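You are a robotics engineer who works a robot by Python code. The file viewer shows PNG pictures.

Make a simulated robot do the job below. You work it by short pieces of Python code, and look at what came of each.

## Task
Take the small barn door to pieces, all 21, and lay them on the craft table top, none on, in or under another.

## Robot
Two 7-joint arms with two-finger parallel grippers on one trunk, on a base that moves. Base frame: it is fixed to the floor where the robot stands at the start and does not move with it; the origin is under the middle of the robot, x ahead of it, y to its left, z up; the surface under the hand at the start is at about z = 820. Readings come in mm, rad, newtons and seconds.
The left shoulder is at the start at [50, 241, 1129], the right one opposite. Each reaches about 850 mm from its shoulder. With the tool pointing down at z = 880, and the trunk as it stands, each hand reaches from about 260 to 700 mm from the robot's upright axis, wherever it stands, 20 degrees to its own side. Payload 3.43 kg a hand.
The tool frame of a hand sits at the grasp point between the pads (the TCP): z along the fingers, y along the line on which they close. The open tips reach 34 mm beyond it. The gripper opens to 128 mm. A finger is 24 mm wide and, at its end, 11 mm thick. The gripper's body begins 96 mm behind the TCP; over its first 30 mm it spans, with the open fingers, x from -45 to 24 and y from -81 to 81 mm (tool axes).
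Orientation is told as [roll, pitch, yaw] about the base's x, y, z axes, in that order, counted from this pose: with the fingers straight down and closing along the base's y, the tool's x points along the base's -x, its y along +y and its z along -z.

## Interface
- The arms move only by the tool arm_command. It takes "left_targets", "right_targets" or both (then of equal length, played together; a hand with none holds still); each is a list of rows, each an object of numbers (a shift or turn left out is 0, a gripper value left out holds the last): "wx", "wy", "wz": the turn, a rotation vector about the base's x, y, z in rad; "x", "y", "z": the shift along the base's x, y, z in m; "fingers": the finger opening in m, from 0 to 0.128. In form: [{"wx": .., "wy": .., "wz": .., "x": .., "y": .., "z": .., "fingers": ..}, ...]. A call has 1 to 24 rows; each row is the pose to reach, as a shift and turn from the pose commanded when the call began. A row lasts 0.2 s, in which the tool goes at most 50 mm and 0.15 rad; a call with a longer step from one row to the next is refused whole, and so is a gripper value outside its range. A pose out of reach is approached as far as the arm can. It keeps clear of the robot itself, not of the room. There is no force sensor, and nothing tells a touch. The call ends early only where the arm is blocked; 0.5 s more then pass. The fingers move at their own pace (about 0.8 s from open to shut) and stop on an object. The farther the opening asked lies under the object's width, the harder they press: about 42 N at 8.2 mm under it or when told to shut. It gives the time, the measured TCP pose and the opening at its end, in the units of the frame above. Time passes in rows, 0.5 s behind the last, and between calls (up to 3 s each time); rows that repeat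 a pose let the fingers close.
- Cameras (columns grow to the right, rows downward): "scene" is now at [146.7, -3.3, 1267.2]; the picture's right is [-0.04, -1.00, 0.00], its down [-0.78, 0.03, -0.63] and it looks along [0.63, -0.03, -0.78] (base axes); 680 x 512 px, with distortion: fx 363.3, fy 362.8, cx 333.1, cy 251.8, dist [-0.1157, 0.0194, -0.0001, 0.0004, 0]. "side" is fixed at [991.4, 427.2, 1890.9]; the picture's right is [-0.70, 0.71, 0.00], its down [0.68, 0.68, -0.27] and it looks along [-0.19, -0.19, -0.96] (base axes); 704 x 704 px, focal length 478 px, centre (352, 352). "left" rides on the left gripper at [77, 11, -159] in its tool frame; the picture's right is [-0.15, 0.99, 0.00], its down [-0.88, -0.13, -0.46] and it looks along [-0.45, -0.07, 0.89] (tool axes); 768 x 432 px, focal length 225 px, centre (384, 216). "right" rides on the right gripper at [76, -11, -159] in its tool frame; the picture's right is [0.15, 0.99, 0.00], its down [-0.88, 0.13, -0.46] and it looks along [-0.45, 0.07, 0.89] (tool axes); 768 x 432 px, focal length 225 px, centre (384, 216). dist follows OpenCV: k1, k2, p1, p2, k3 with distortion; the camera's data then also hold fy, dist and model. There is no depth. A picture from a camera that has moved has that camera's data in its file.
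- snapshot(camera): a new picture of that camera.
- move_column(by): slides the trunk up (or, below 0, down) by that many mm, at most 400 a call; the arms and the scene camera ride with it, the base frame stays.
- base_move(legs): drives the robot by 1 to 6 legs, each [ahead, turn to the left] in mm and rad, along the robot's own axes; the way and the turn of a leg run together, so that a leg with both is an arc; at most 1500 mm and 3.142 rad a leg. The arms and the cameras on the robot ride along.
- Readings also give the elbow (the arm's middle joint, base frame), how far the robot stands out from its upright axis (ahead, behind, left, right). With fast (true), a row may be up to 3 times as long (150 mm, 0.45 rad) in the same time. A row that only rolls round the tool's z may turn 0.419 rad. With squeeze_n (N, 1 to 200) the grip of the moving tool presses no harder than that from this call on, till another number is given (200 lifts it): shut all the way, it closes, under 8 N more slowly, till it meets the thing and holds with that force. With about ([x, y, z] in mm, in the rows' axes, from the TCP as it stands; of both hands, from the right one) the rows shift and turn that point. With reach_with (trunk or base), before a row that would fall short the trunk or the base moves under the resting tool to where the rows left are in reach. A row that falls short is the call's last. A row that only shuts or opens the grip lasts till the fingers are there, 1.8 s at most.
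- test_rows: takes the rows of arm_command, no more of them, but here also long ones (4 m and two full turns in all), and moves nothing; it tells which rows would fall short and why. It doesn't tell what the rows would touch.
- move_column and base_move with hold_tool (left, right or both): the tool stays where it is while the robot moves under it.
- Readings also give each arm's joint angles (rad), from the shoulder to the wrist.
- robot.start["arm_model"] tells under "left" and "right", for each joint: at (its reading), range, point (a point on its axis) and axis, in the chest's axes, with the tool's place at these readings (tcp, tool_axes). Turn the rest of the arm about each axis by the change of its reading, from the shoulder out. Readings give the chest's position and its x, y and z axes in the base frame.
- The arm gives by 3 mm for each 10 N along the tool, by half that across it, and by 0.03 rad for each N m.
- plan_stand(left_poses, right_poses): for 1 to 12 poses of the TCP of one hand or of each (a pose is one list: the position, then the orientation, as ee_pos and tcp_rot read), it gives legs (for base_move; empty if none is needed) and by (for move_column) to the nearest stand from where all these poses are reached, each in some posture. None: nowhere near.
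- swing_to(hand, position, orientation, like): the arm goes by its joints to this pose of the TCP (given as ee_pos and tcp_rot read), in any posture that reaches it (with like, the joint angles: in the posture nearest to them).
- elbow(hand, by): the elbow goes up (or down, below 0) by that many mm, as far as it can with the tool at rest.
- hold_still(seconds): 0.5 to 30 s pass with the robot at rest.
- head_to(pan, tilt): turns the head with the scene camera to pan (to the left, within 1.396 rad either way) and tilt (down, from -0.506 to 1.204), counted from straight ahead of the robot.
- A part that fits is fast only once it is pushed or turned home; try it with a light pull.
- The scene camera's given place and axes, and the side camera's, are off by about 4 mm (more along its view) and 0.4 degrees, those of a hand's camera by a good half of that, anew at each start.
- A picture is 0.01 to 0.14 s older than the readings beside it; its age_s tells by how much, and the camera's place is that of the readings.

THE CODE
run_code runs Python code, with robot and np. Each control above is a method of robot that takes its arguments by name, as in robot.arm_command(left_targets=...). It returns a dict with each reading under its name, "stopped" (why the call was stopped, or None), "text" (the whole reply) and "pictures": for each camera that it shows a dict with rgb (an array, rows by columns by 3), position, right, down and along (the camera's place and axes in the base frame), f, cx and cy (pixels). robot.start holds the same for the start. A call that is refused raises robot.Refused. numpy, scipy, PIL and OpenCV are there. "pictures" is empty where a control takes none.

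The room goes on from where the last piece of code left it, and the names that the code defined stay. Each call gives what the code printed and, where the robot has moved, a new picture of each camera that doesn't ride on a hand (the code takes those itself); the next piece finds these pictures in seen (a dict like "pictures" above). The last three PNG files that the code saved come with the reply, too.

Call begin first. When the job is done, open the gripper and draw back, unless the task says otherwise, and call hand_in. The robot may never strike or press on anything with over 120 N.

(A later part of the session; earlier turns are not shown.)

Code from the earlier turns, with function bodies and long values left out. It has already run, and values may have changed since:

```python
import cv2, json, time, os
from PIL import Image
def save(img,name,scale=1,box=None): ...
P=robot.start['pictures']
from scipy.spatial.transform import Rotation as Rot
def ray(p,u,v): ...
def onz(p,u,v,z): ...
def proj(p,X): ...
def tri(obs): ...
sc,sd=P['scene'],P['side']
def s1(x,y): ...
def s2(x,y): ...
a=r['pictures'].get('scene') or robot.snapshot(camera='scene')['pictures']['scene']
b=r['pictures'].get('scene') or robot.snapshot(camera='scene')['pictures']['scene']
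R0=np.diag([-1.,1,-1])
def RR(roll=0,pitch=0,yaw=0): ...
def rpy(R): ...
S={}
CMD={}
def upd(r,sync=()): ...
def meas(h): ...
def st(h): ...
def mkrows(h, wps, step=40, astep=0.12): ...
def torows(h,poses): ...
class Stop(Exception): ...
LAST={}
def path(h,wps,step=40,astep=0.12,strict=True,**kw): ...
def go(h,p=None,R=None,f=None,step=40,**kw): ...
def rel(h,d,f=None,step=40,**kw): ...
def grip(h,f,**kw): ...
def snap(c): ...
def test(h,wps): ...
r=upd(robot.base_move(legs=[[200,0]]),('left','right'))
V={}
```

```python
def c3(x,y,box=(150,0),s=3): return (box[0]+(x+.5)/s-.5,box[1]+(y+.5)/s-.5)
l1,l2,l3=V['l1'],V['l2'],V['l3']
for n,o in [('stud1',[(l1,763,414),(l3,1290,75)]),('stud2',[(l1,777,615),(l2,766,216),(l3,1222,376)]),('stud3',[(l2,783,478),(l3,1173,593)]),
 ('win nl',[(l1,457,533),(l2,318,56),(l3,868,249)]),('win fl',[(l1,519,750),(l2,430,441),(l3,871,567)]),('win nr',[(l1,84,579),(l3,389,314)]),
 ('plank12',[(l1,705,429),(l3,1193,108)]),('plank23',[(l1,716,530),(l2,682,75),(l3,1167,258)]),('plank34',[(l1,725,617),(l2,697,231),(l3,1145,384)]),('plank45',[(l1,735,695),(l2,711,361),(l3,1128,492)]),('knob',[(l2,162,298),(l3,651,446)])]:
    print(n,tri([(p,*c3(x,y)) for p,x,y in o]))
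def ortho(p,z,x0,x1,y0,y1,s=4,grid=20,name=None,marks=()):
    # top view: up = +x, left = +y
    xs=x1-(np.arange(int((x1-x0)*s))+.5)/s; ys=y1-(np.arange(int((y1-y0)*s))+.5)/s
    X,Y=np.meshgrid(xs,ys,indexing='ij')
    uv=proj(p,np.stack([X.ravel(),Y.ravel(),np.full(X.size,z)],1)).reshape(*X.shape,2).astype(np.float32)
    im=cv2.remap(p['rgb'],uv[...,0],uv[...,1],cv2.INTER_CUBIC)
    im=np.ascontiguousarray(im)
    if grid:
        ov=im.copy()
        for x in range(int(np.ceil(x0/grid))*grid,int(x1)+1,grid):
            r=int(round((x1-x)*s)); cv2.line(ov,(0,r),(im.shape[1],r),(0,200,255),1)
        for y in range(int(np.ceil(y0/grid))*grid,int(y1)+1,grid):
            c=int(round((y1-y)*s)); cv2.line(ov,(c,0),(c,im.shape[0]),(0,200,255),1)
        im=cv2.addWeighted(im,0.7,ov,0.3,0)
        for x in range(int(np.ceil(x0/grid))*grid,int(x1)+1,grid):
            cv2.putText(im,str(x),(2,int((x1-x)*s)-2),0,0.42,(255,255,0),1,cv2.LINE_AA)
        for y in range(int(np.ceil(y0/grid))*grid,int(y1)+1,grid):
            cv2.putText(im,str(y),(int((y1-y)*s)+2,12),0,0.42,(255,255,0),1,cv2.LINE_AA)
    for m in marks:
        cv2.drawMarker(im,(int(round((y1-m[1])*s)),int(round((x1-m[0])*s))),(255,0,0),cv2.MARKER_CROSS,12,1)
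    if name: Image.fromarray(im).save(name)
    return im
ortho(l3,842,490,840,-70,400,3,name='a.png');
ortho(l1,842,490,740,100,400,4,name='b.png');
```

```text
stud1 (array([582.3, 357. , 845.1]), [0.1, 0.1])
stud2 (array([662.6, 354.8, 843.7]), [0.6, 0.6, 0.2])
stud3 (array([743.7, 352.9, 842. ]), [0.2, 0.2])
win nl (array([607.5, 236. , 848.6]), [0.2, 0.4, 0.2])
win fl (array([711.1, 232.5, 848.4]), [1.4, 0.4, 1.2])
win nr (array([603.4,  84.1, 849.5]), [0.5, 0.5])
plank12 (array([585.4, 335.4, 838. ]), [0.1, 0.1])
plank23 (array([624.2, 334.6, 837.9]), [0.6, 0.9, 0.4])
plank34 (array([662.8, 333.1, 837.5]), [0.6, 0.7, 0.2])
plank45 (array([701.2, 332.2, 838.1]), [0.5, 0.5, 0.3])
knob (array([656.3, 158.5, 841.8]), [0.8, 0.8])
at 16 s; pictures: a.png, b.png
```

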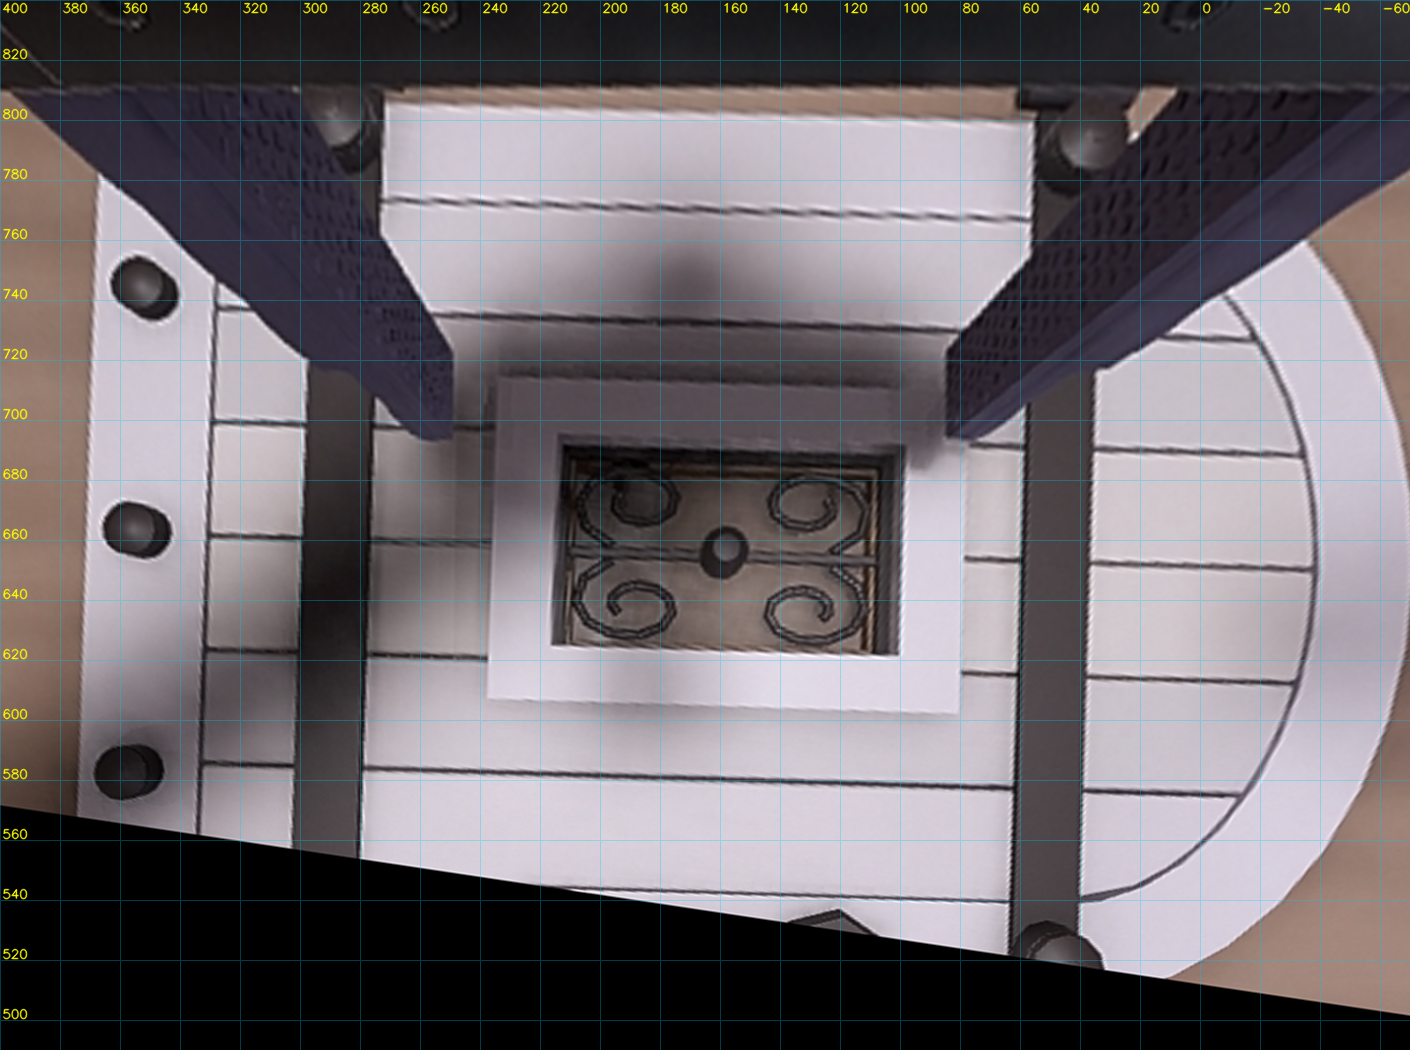

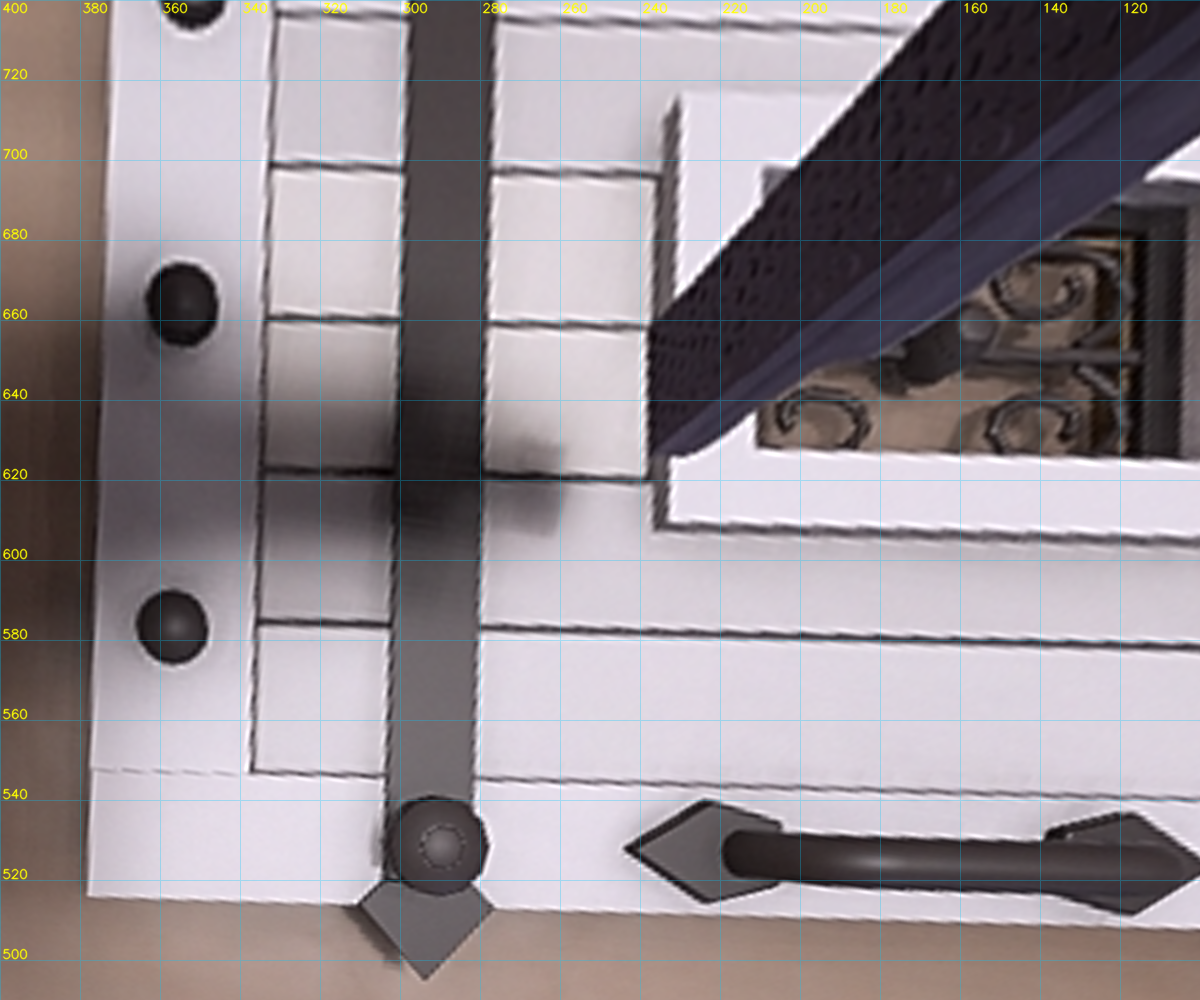

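```python
def hold(t=0.5): return upd(robot.hold_still(seconds=t))
def elb_ok():
    e=np.array(S['left_elbow']); d=np.hypot(max(0,e[0]-275),max(0,535-e[1])); return round(d-70)
hold(); print(st('left'))
go('left',[700,420,930],RR(),0); print(st('left'),elb_ok())
go('left',[700,420,864],step=25); print(st('left'),elb_ok())
def probe(h,zmin,dz=1.0,th=1.5):
    base=meas(h)[0][2]-CMD[h][0][2]; out=[]
    while CMD[h][0][2]-dz>=zmin:
        rel(h,[0,0,-dz]); e=meas(h)[0][2]-CMD[h][0][2]
        out.append((round(CMD[h][0][2],1),round(meas(h)[0][2],1)))
        if e-base>th: break
    return out
print(probe('left',846))
print(st('left'))
V['t']=snap('left'); save(V['t']['rgb'],'a.png',3,(150,0,650,300))
rel('left',[0,0,30])
```

```text
left: pos [690.4, 172.6, 932.8] rot [0.0, -0.001, -0.002] w 128.1 elbow [494.9, 400.9, 1174.5] q [1.77, 0.61, -1.73, 1.55, -1.41, 1.53, -2.21] t 16.3 stop None
left: pos [703.1, 419.6, 931.4] rot [-0.004, 0.002, -0.005] w 0.0 elbow [410.3, 494.5, 1157.7] q [1.74, 1.02, -1.72, 1.34, -1.48, 1.59, -2.83] t 18.1 stop None 71
left: pos [701.1, 420.6, 863.8] rot [-0.002, 0.001, -0.004] w 0.0 elbow [411.2, 494.7, 1134.8] q [1.61, 1.02, -1.74, 1.35, -1.52, 1.44, -2.82] t 19.2 stop None 72
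[(np.float64(863.0), np.float64(863.2)), (np.float64(862.0), np.float64(862.0)), (np.float64(861.0), np.float64(861.4)), (np.float64(860.0), np.float64(860.6)), (np.float64(859.0), np.float64(860.7))]
left: pos [698.9, 419.7, 860.7] rot [-0.002, -0.001, -0.004] w 0.0 elbow [408.8, 496.1, 1135.1] q [1.61, 1.03, -1.74, 1.36, -1.52, 1.44, -2.82] t 22.2 stop None
at 23 s; pictures: scene, side, a.png
```

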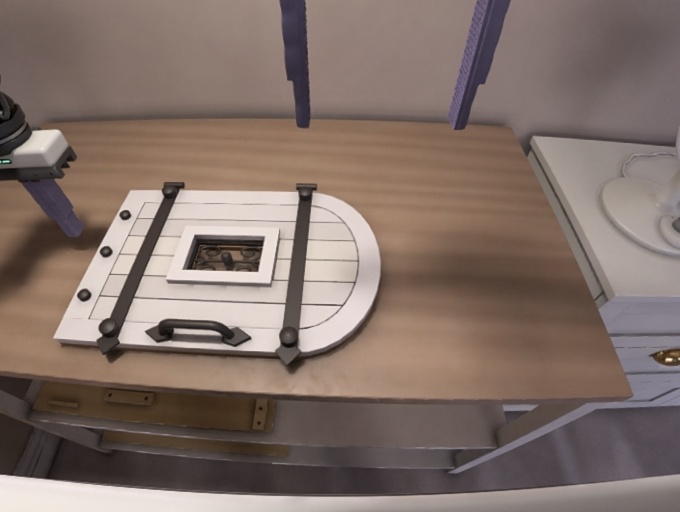

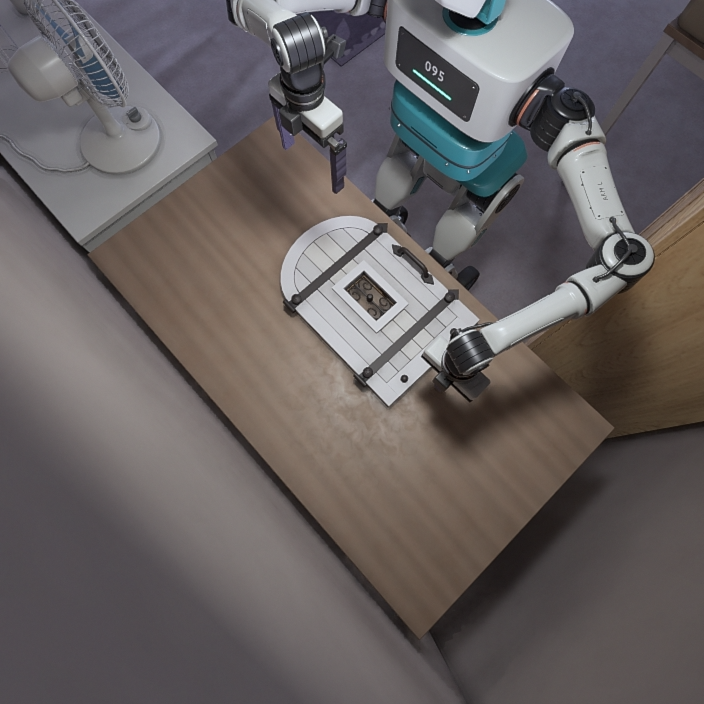

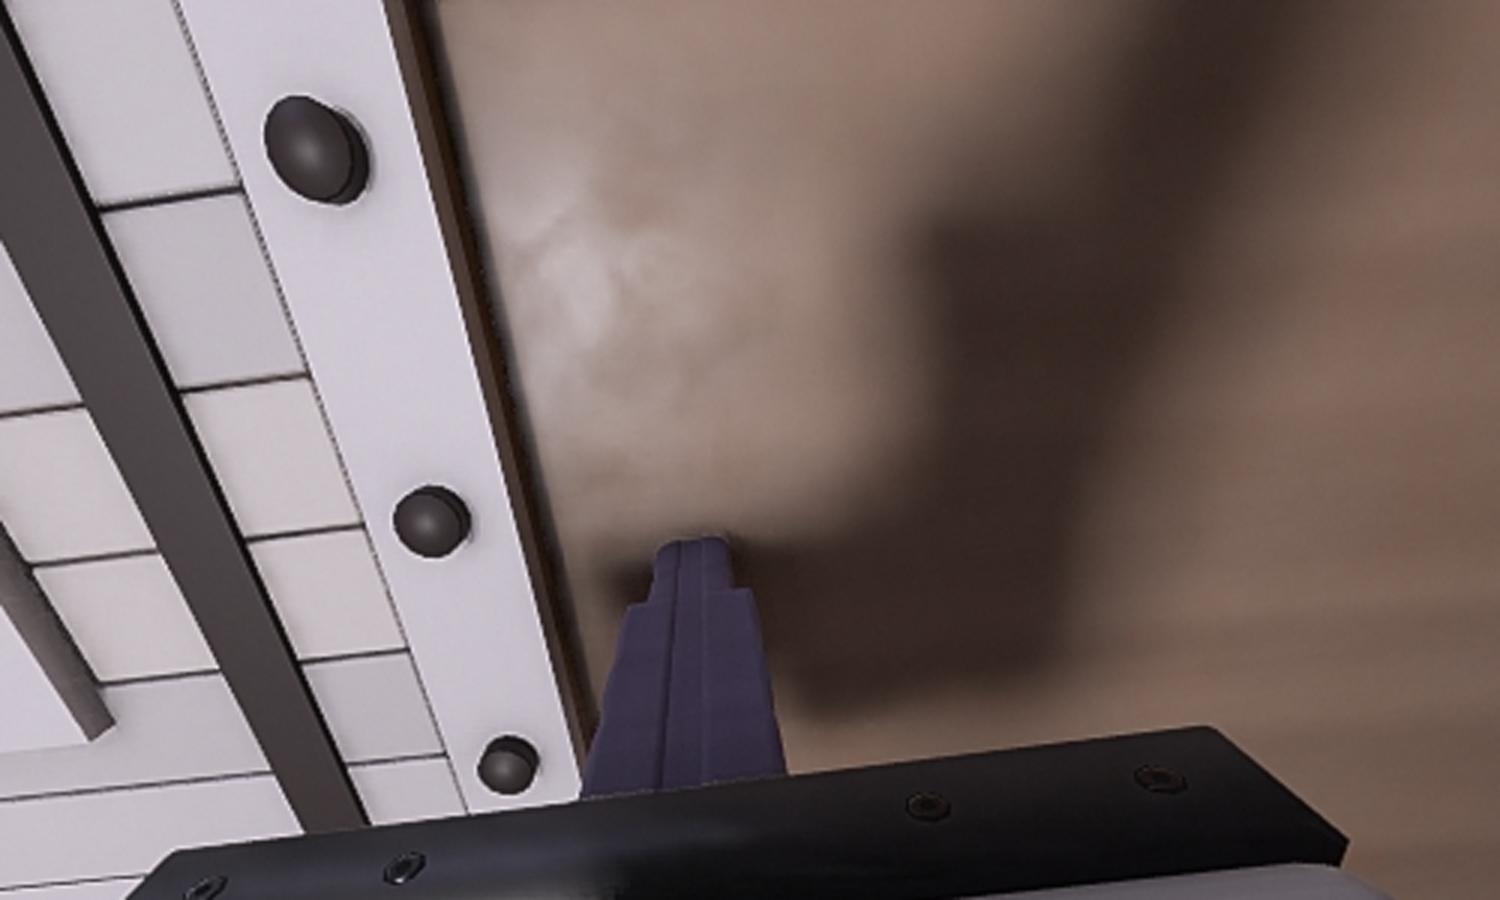

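```python
def probe(h,zmin,dz=1.0,th=3):
    out=[]
    while CMD[h][0][2]-dz>=zmin:
        rel(h,[0,0,-dz]); e=meas(h)[0][2]-CMD[h][0][2]
        out.append((round(float(CMD[h][0][2]),1),round(float(meas(h)[0][2]),1),S['chest position'][2]))
        if e>th: break
    return out
go('left',[700,420,862],step=25); print(st('left'))
print(probe('left',846,1.5,3.5))
print(st('left'))
V['t']=snap('left'); save(V['t']['rgb'],'a.png',3,(150,0,650,300))
rel('left',[0,0,40]);print(st('left'))
```

```text
left: pos [699.6, 420.3, 863.3] rot [-0.002, 0.001, -0.004] w 0.0 elbow [411.6, 499.2, 1142.4] q [1.63, 1.03, -1.77, 1.35, -1.51, 1.43, -2.82] t 23.7 stop None
[(860.5, 861.6, 1133.3), (859.0, 858.9, 1133.3), (857.5, 858.8, 1133.3), (856.0, 856.9, 1133.3), (854.5, 855.4, 1133.3), (853.0, 853.2, 1133.3), (851.5, 853.2, 1133.3), (850.0, 853.2, 1133.5), (848.5, 853.2, 1133.5)]
left: pos [700.6, 419.0, 853.2] rot [0.0, -0.001, -0.004] w 0.0 elbow [414.2, 491.1, 1135.5] q [1.61, 1.02, -1.77, 1.35, -1.52, 1.41, -2.82] t 27.8 stop None
left: pos [698.7, 420.1, 888.5] rot [0.0, -0.001, -0.004] w 0.0 elbow [409.9, 498.2, 1146.7] q [1.67, 1.04, -1.74, 1.37, -1.51, 1.49, -2.82] t 28.5 stop None
at 28 s; pictures: scene, side, a.png
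```

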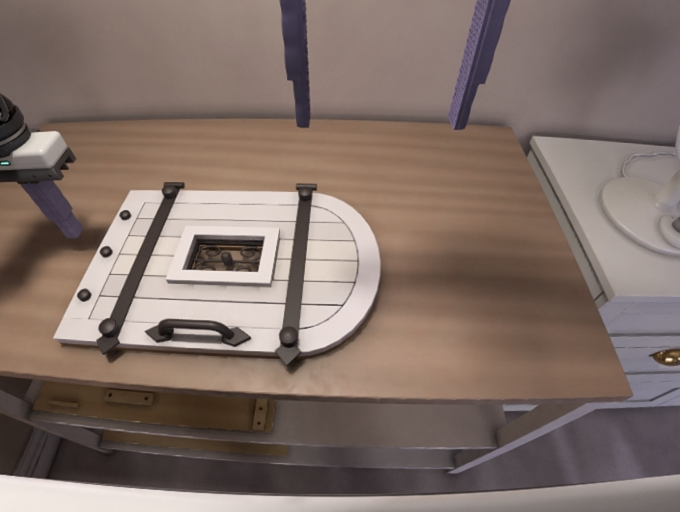

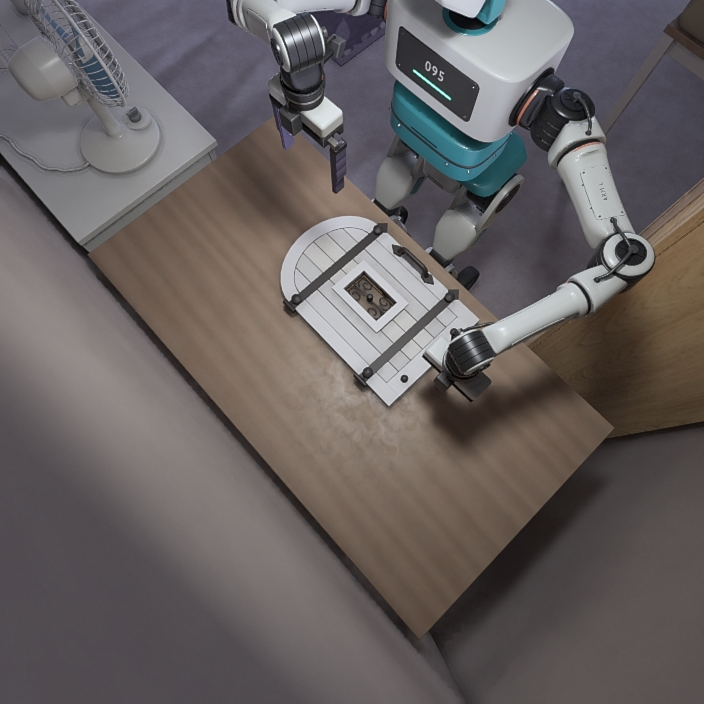

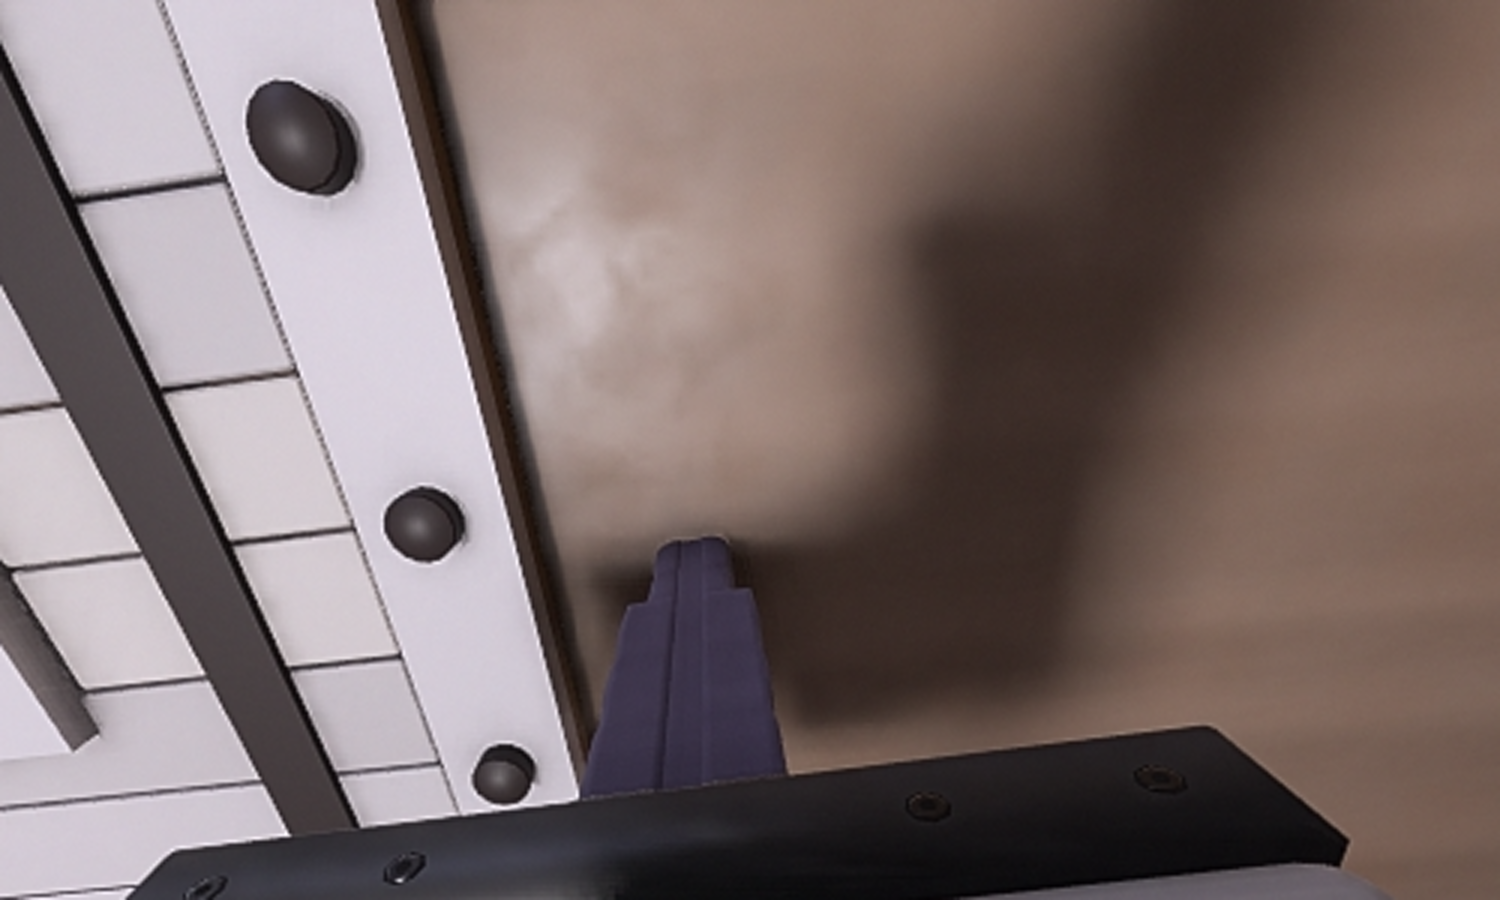

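```python
TZ=819.2
go('left',[660,330,960],RR(),128)
r=upd(robot.head_to(pan=-0.7,tilt=0.55)); f1=snap('scene'); f2=snap('right'); f3=snap('side')
save(f1['rgb'],'a.png',2); save(f2['rgb'],'b.png',2); save(f3['rgb'],'c.png',4,(0,0,250,260))
upd(robot.head_to(pan=0,tilt=0.9));
```

```text
at 33 s; pictures: scene, side, a.png, b.png, c.png
```

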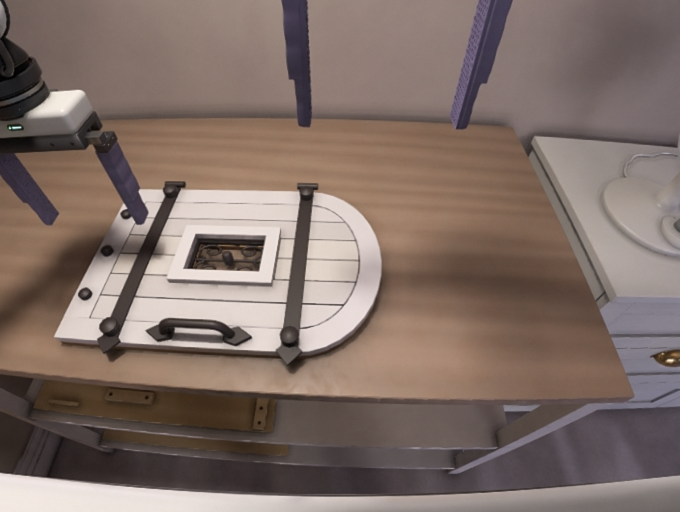

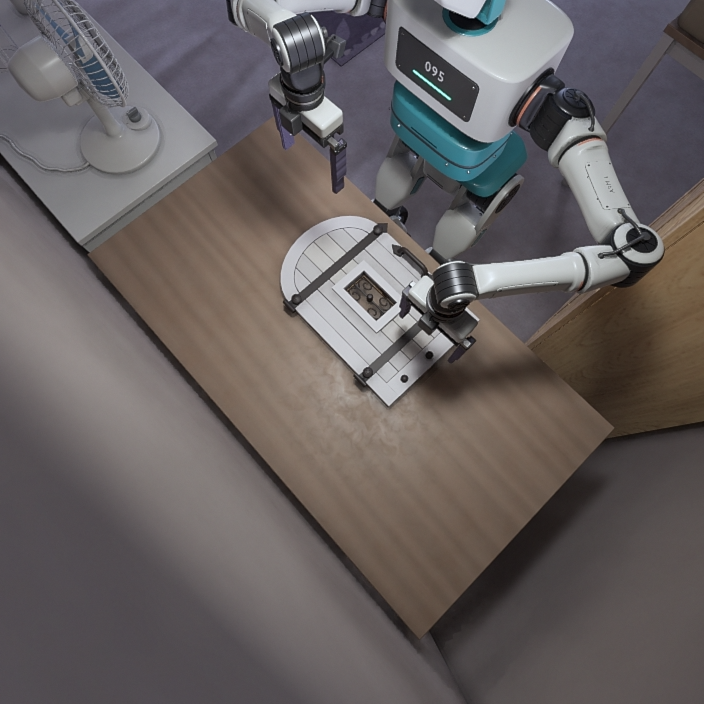

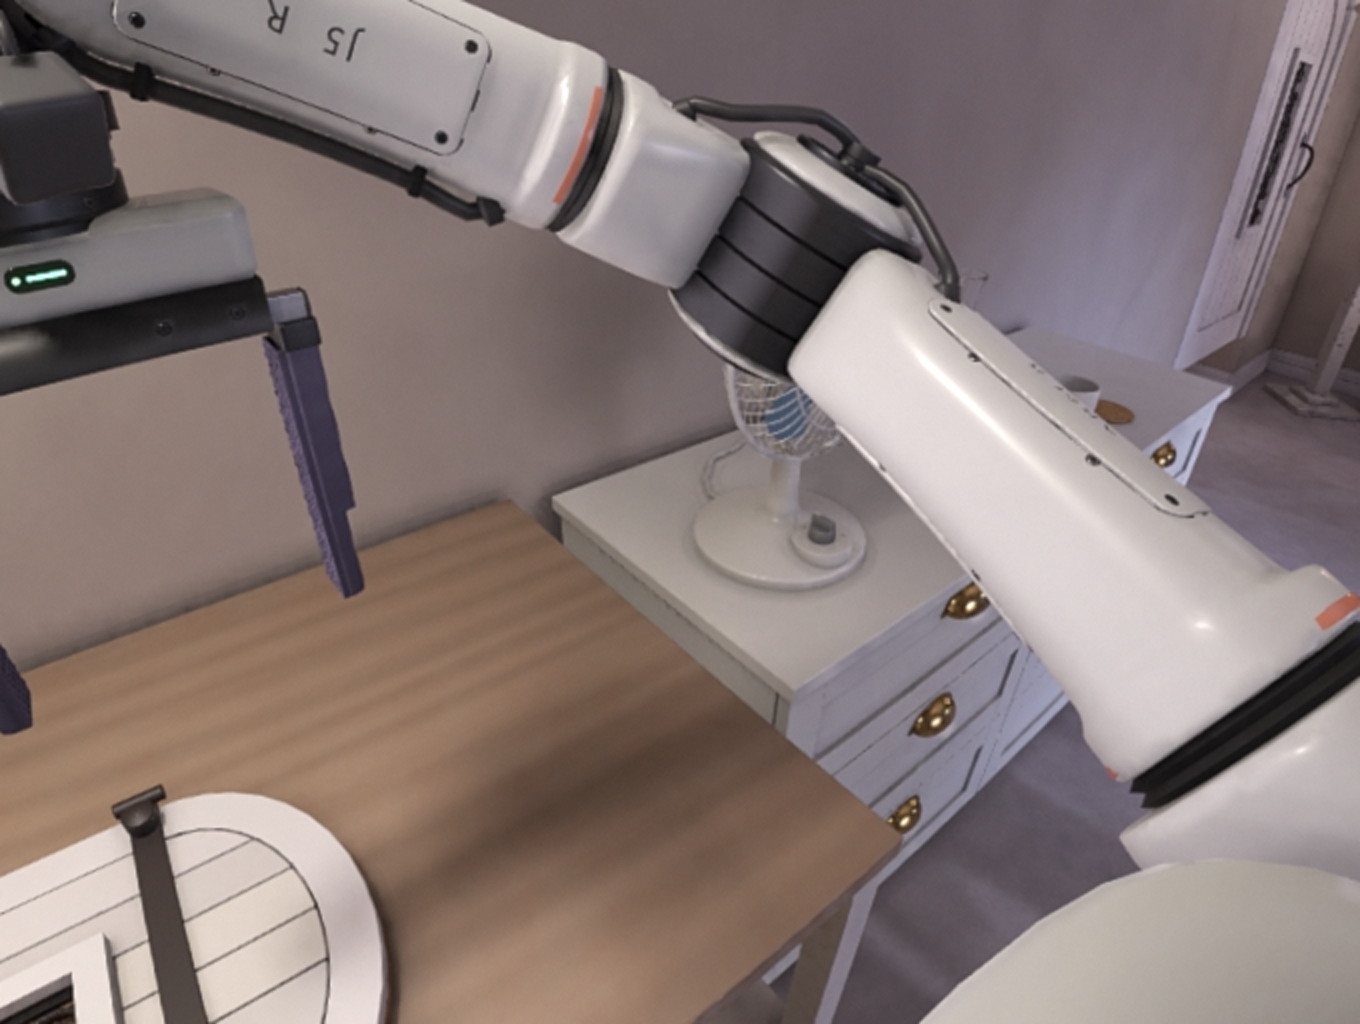

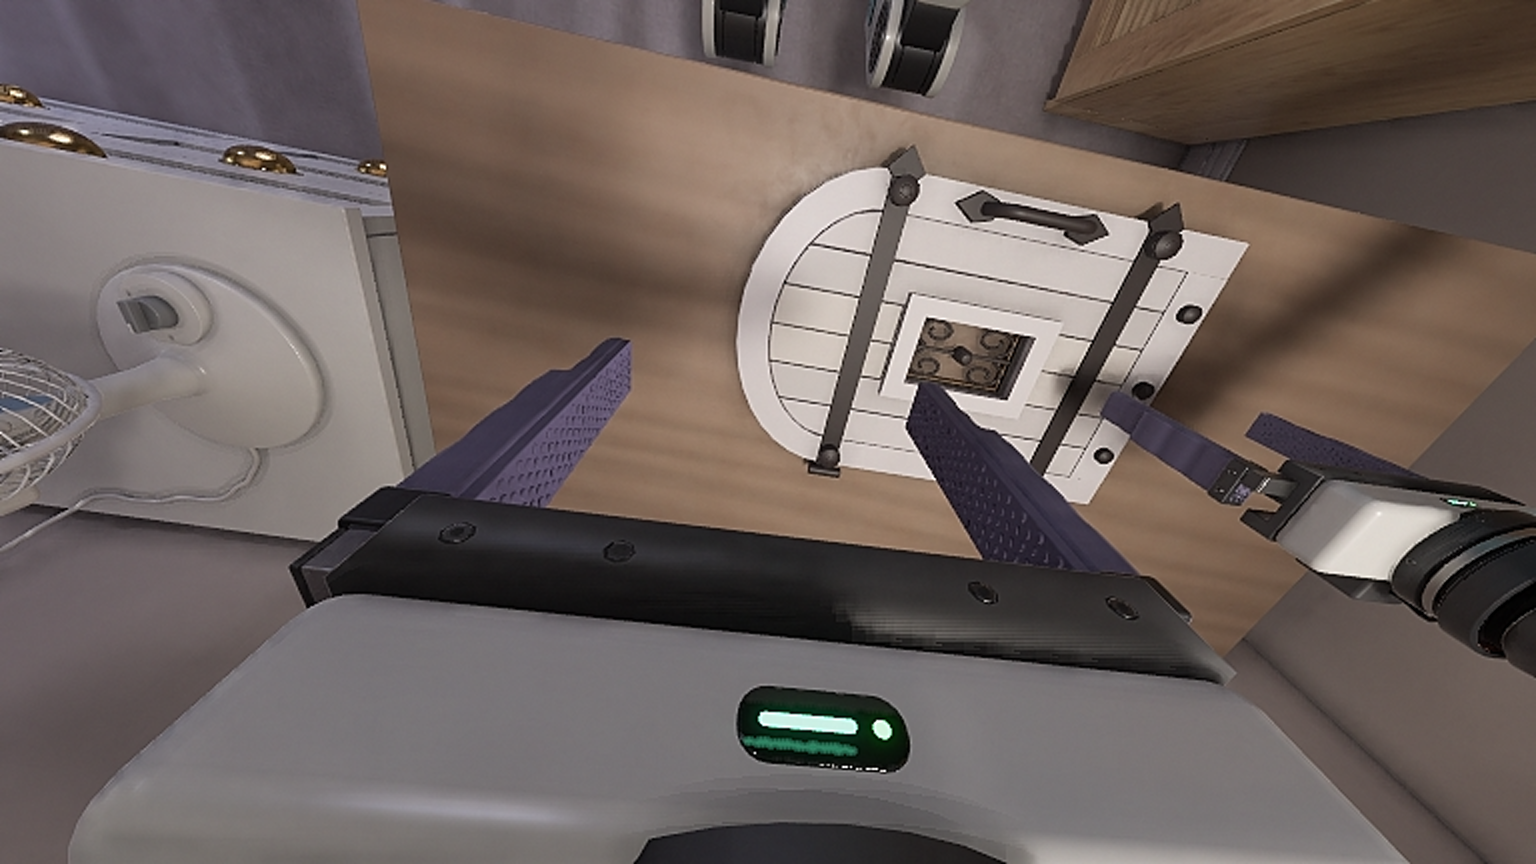

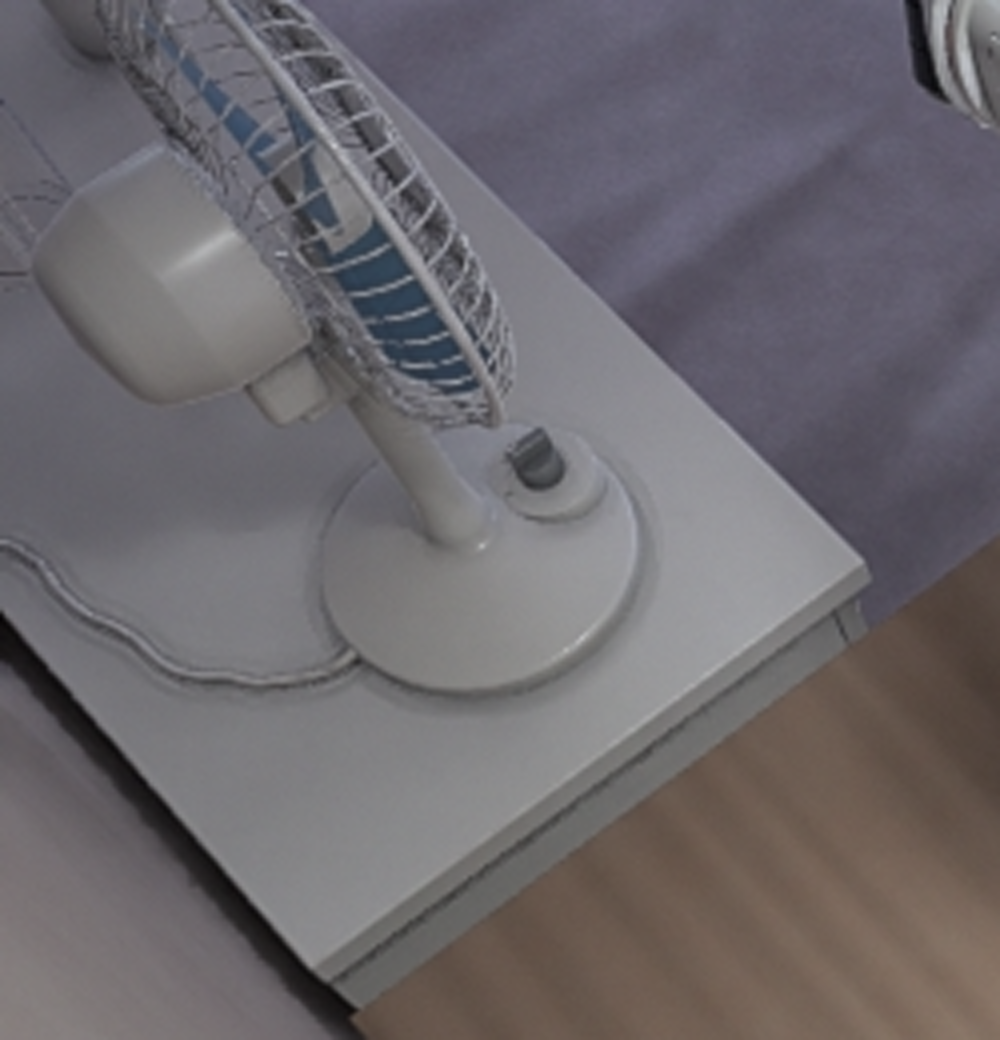

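```python
def snaph(h):
    p=snap(h); p['tcp']=meas(h); p['hand']=h; return p
go('right',[580,-250,1050],RR()); print(st('right'))
CAL={'left':[],'right':[]}
for p,yaw in [((650,320,940),0),((720,250,950),0.3),((660,330,930),1.57),((650,120,950),1.57),((640,290,940),3.0),((640,60,960),2.6),((690,60,950),0.8)]:
    go('left',p,RR(yaw=yaw)); hold(); print(st('left'),elb_ok()); CAL['left'].append(snaph('left'))
go('left',[660,400,1000],RR(yaw=0.8))
for p,yaw in [((690,-20,930),0),((730,60,950),0.5),((660,-30,930),-1.57),((660,170,960),-1.2),((630,0,940),-3.0),((650,30,940),0.9)]:
    go('right',p,RR(yaw=yaw)); hold(); print(st('right')); CAL['right'].append(snaph('right'))
go('right',[600,-220,1000],RR())
ims=[ortho(p,838,500,820,-80,400,1,grid=0) for p in CAL['left']+CAL['right']]
while len(ims)%3: ims.append(ims[0]*0)
save(np.vstack([np.hstack(ims[i:i+3]) for i in range(0,len(ims),3)]),'a.png')
```

```text
right: pos [578.0, -250.5, 1051.8] rot [0.004, -0.002, -0.002] w 128.2 elbow [406.8, -485.1, 1215.3] q [2.02, 0.96, -1.59, 1.93, -1.21, 1.79, -2.14] t 34.3 stop None
left: pos [649.5, 318.6, 940.3] rot [-0.002, 0.003, -0.004] w 127.7 elbow [405.3, 496.7, 1166.2] q [1.79, 1.03, -1.71, 1.73, -1.45, 1.6, -2.45] t 35.5 stop None 66
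left: pos [720.3, 249.5, 951.9] rot [0.0, -0.001, 0.298] w 127.7 elbow [479.8, 424.4, 1177.4] q [1.77, 0.71, -1.71, 1.41, -1.42, 1.59, -2.14] t 37.3 stop None 163
left: pos [658.5, 330.1, 930.6] rot [0.001, -0.002, 1.568] w 127.7 elbow [409.9, 493.5, 1171.1] q [1.8, 1.02, -1.77, 1.68, -1.45, 1.56, -0.92] t 40.5 stop None 71
left: pos [648.0, 118.7, 952.7] rot [0.001, -0.002, 1.567] w 127.7 elbow [504.7, 380.3, 1196.4] q [1.81, 0.54, -1.72, 1.68, -1.37, 1.53, -0.44] t 42.6 stop None 207
left: pos [641.2, 289.2, 942.0] rot [0.004, 0.002, 2.999] w 127.7 elbow [412.6, 489.8, 1184.1] q [1.87, 0.99, -1.82, 1.8, -1.41, 1.53, 0.65] t 45.8 stop None 75
left: pos [641.8, 59.8, 960.4] rot [0.002, -0.001, 2.6] w 127.7 elbow [522.5, 331.4, 1211.6] q [1.85, 0.37, -1.74, 1.61, -1.31, 1.5, 0.67] t 48.1 stop None 250
left: pos [690.1, 60.6, 952.9] rot [-0.001, 0.002, 0.798] w 127.7 elbow [531.1, 315.0, 1181.6] q [1.74, 0.31, -1.64, 1.39, -1.41, 1.58, -1.26] t 51.9 stop None 268
right: pos [689.1, -21.0, 929.7] rot [0.002, 0.0, -0.004] w 128.2 elbow [537.1, -279.8, 1179.7] q [1.73, 0.19, -1.7, 1.31, -1.39, 1.52, -2.03] t 56.6 stop None
right: pos [729.6, 60.5, 952.2] rot [-0.001, 0.002, 0.498] w 128.2 elbow [530.9, -163.8, 1173.1] q [1.72, -0.19, -1.65, 0.72, -1.4, 1.61, -2.73] t 58.5 stop None
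right: pos [660.4, -29.9, 929.6] rot [0.004, 0.0, -1.567] w 128.2 elbow [530.0, -299.6, 1200.4] q [1.81, 0.25, -1.8, 1.48, -1.33, 1.43, -0.38] t 62.9 stop None
!! time: 64.5
left_ee_pos: [660.8, 401.2, 999.8]
left_tcp_rot: [0.002, 0.001, 0.797]
left_gripper_width: 127.7
left_joint angles: [1.843, 1.1, -1.62, 1.529, -1.454, 1.77, -1.904]
left_elbow: [385.6, 509.1, 1178.1]
right_ee_pos: [659.9, 134.9, 953.0]
right_tcp_rot: [0.002, -0.002, -1.268]
right_gripper_width: 128.2
right_joint angles: [1.775, -0.3, -1.707, 0.864, -1.295, 1.55, -0.73]
right_elbow: [517.7, -135.3, 1188.8]
right hand out of reach, approached as far as the arm can: row 6 (row 6: the arm would meet the robot's body; short by 37.0 mm and 0.07 rad)
right joints allow a turn about the tool's z of: [0.524, -2.269]
trunk travel left (down, up): [-304.0, 97.0]
robot x, y, heading: [183.5, 1.3, -0.002]
stands out: [557.0, 280.0, 568.0, 304.0]
chest position: [183.4, -1.1, 1134.8]
chest axes: [[1.0, -0.0023, 0.0], [0.0023, 1.0, -0.0001], [0.0, 0.0001, 1.0]]
head pan, tilt: [0.002, 0.901]
Traceback (most recent call last):
  File "code10", line 10, in <module>
    go('right',p,RR(yaw=yaw)); hold(); print(st('right')); CAL['right'].append(snaph('right'))
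    ~~^^^^^^^^^^^^^^^^^^^^^^^
  File "code4", line 48, in go
    def go(h,p=None,R=None,f=None,step=40,**kw): return path(h,[(p,R,f)],step=step,**kw)
                                                        ~~~~^^^^^^^^^^^^^^^^^^^^^^^^^^^^
  File "code4", line 45, in path
    if strict: raise Stop(r['stopped'])
               ^^^^^^^^^^^^^^^^^^^^^^^^
Stop: None
at 64 s; pictures: scene, side
```

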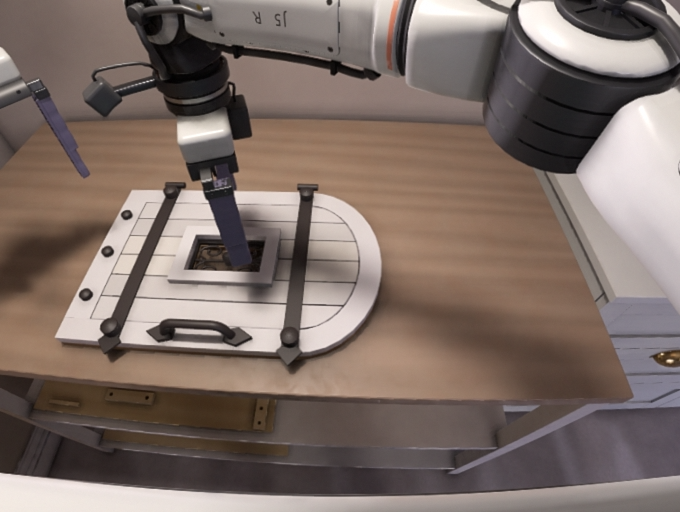

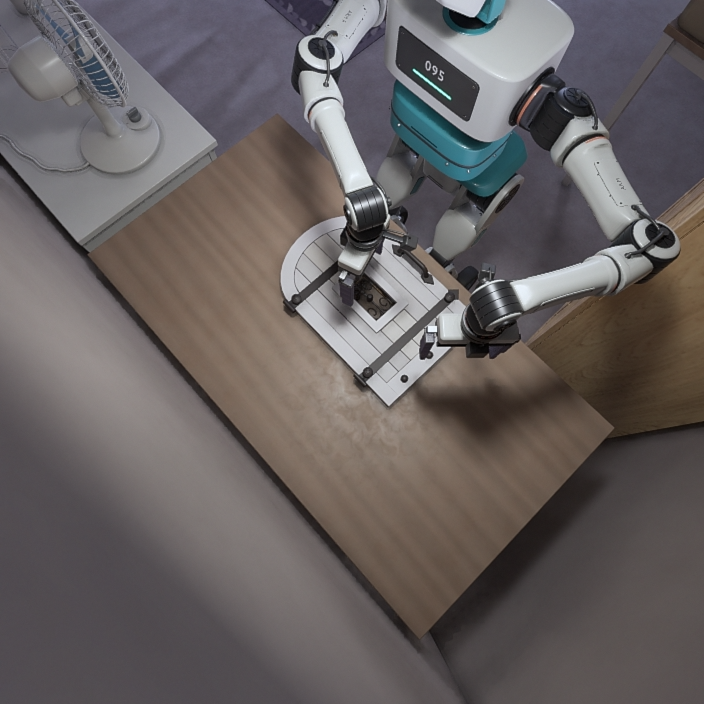

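```python
hold(); CAL['right'].append(snaph('right'))
for p,yaw in [((630,0,940),-3.0),((650,30,940),0.6)]:
    go('right',p,RR(yaw=yaw)) if yaw<0 else path('right',[((640,10,940),RR(yaw=-1.2),None),(p,RR(yaw=yaw),None)])
    hold(); print(st('right')); CAL['right'].append(snaph('right'))
go('right',[600,-220,1000],RR())
ims=[ortho(p,838,500,820,-80,400,1,grid=0) for p in CAL['left']+CAL['right']]
while len(ims)%3: ims.append(ims[0]*0)
save(np.vstack([np.hstack(ims[i:i+3]) for i in range(0,len(ims),3)]),'a.png')
```

```text
right: pos [629.6, -1.5, 941.1] rot [-0.005, -0.002, -2.996] w 128.2 elbow [523.5, -277.1, 1235.8] q [1.93, 0.18, -1.88, 1.54, -1.2, 1.35, 1.12] t 68.9 stop None
right: pos [649.8, 28.6, 939.7] rot [-0.002, 0.0, 0.602] w 128.2 elbow [541.2, -250.6, 1176.3] q [1.72, 0.09, -1.63, 1.36, -1.42, 1.56, -2.48] t 76.1 stop None
at 78 s; pictures: scene, side, a.png
```

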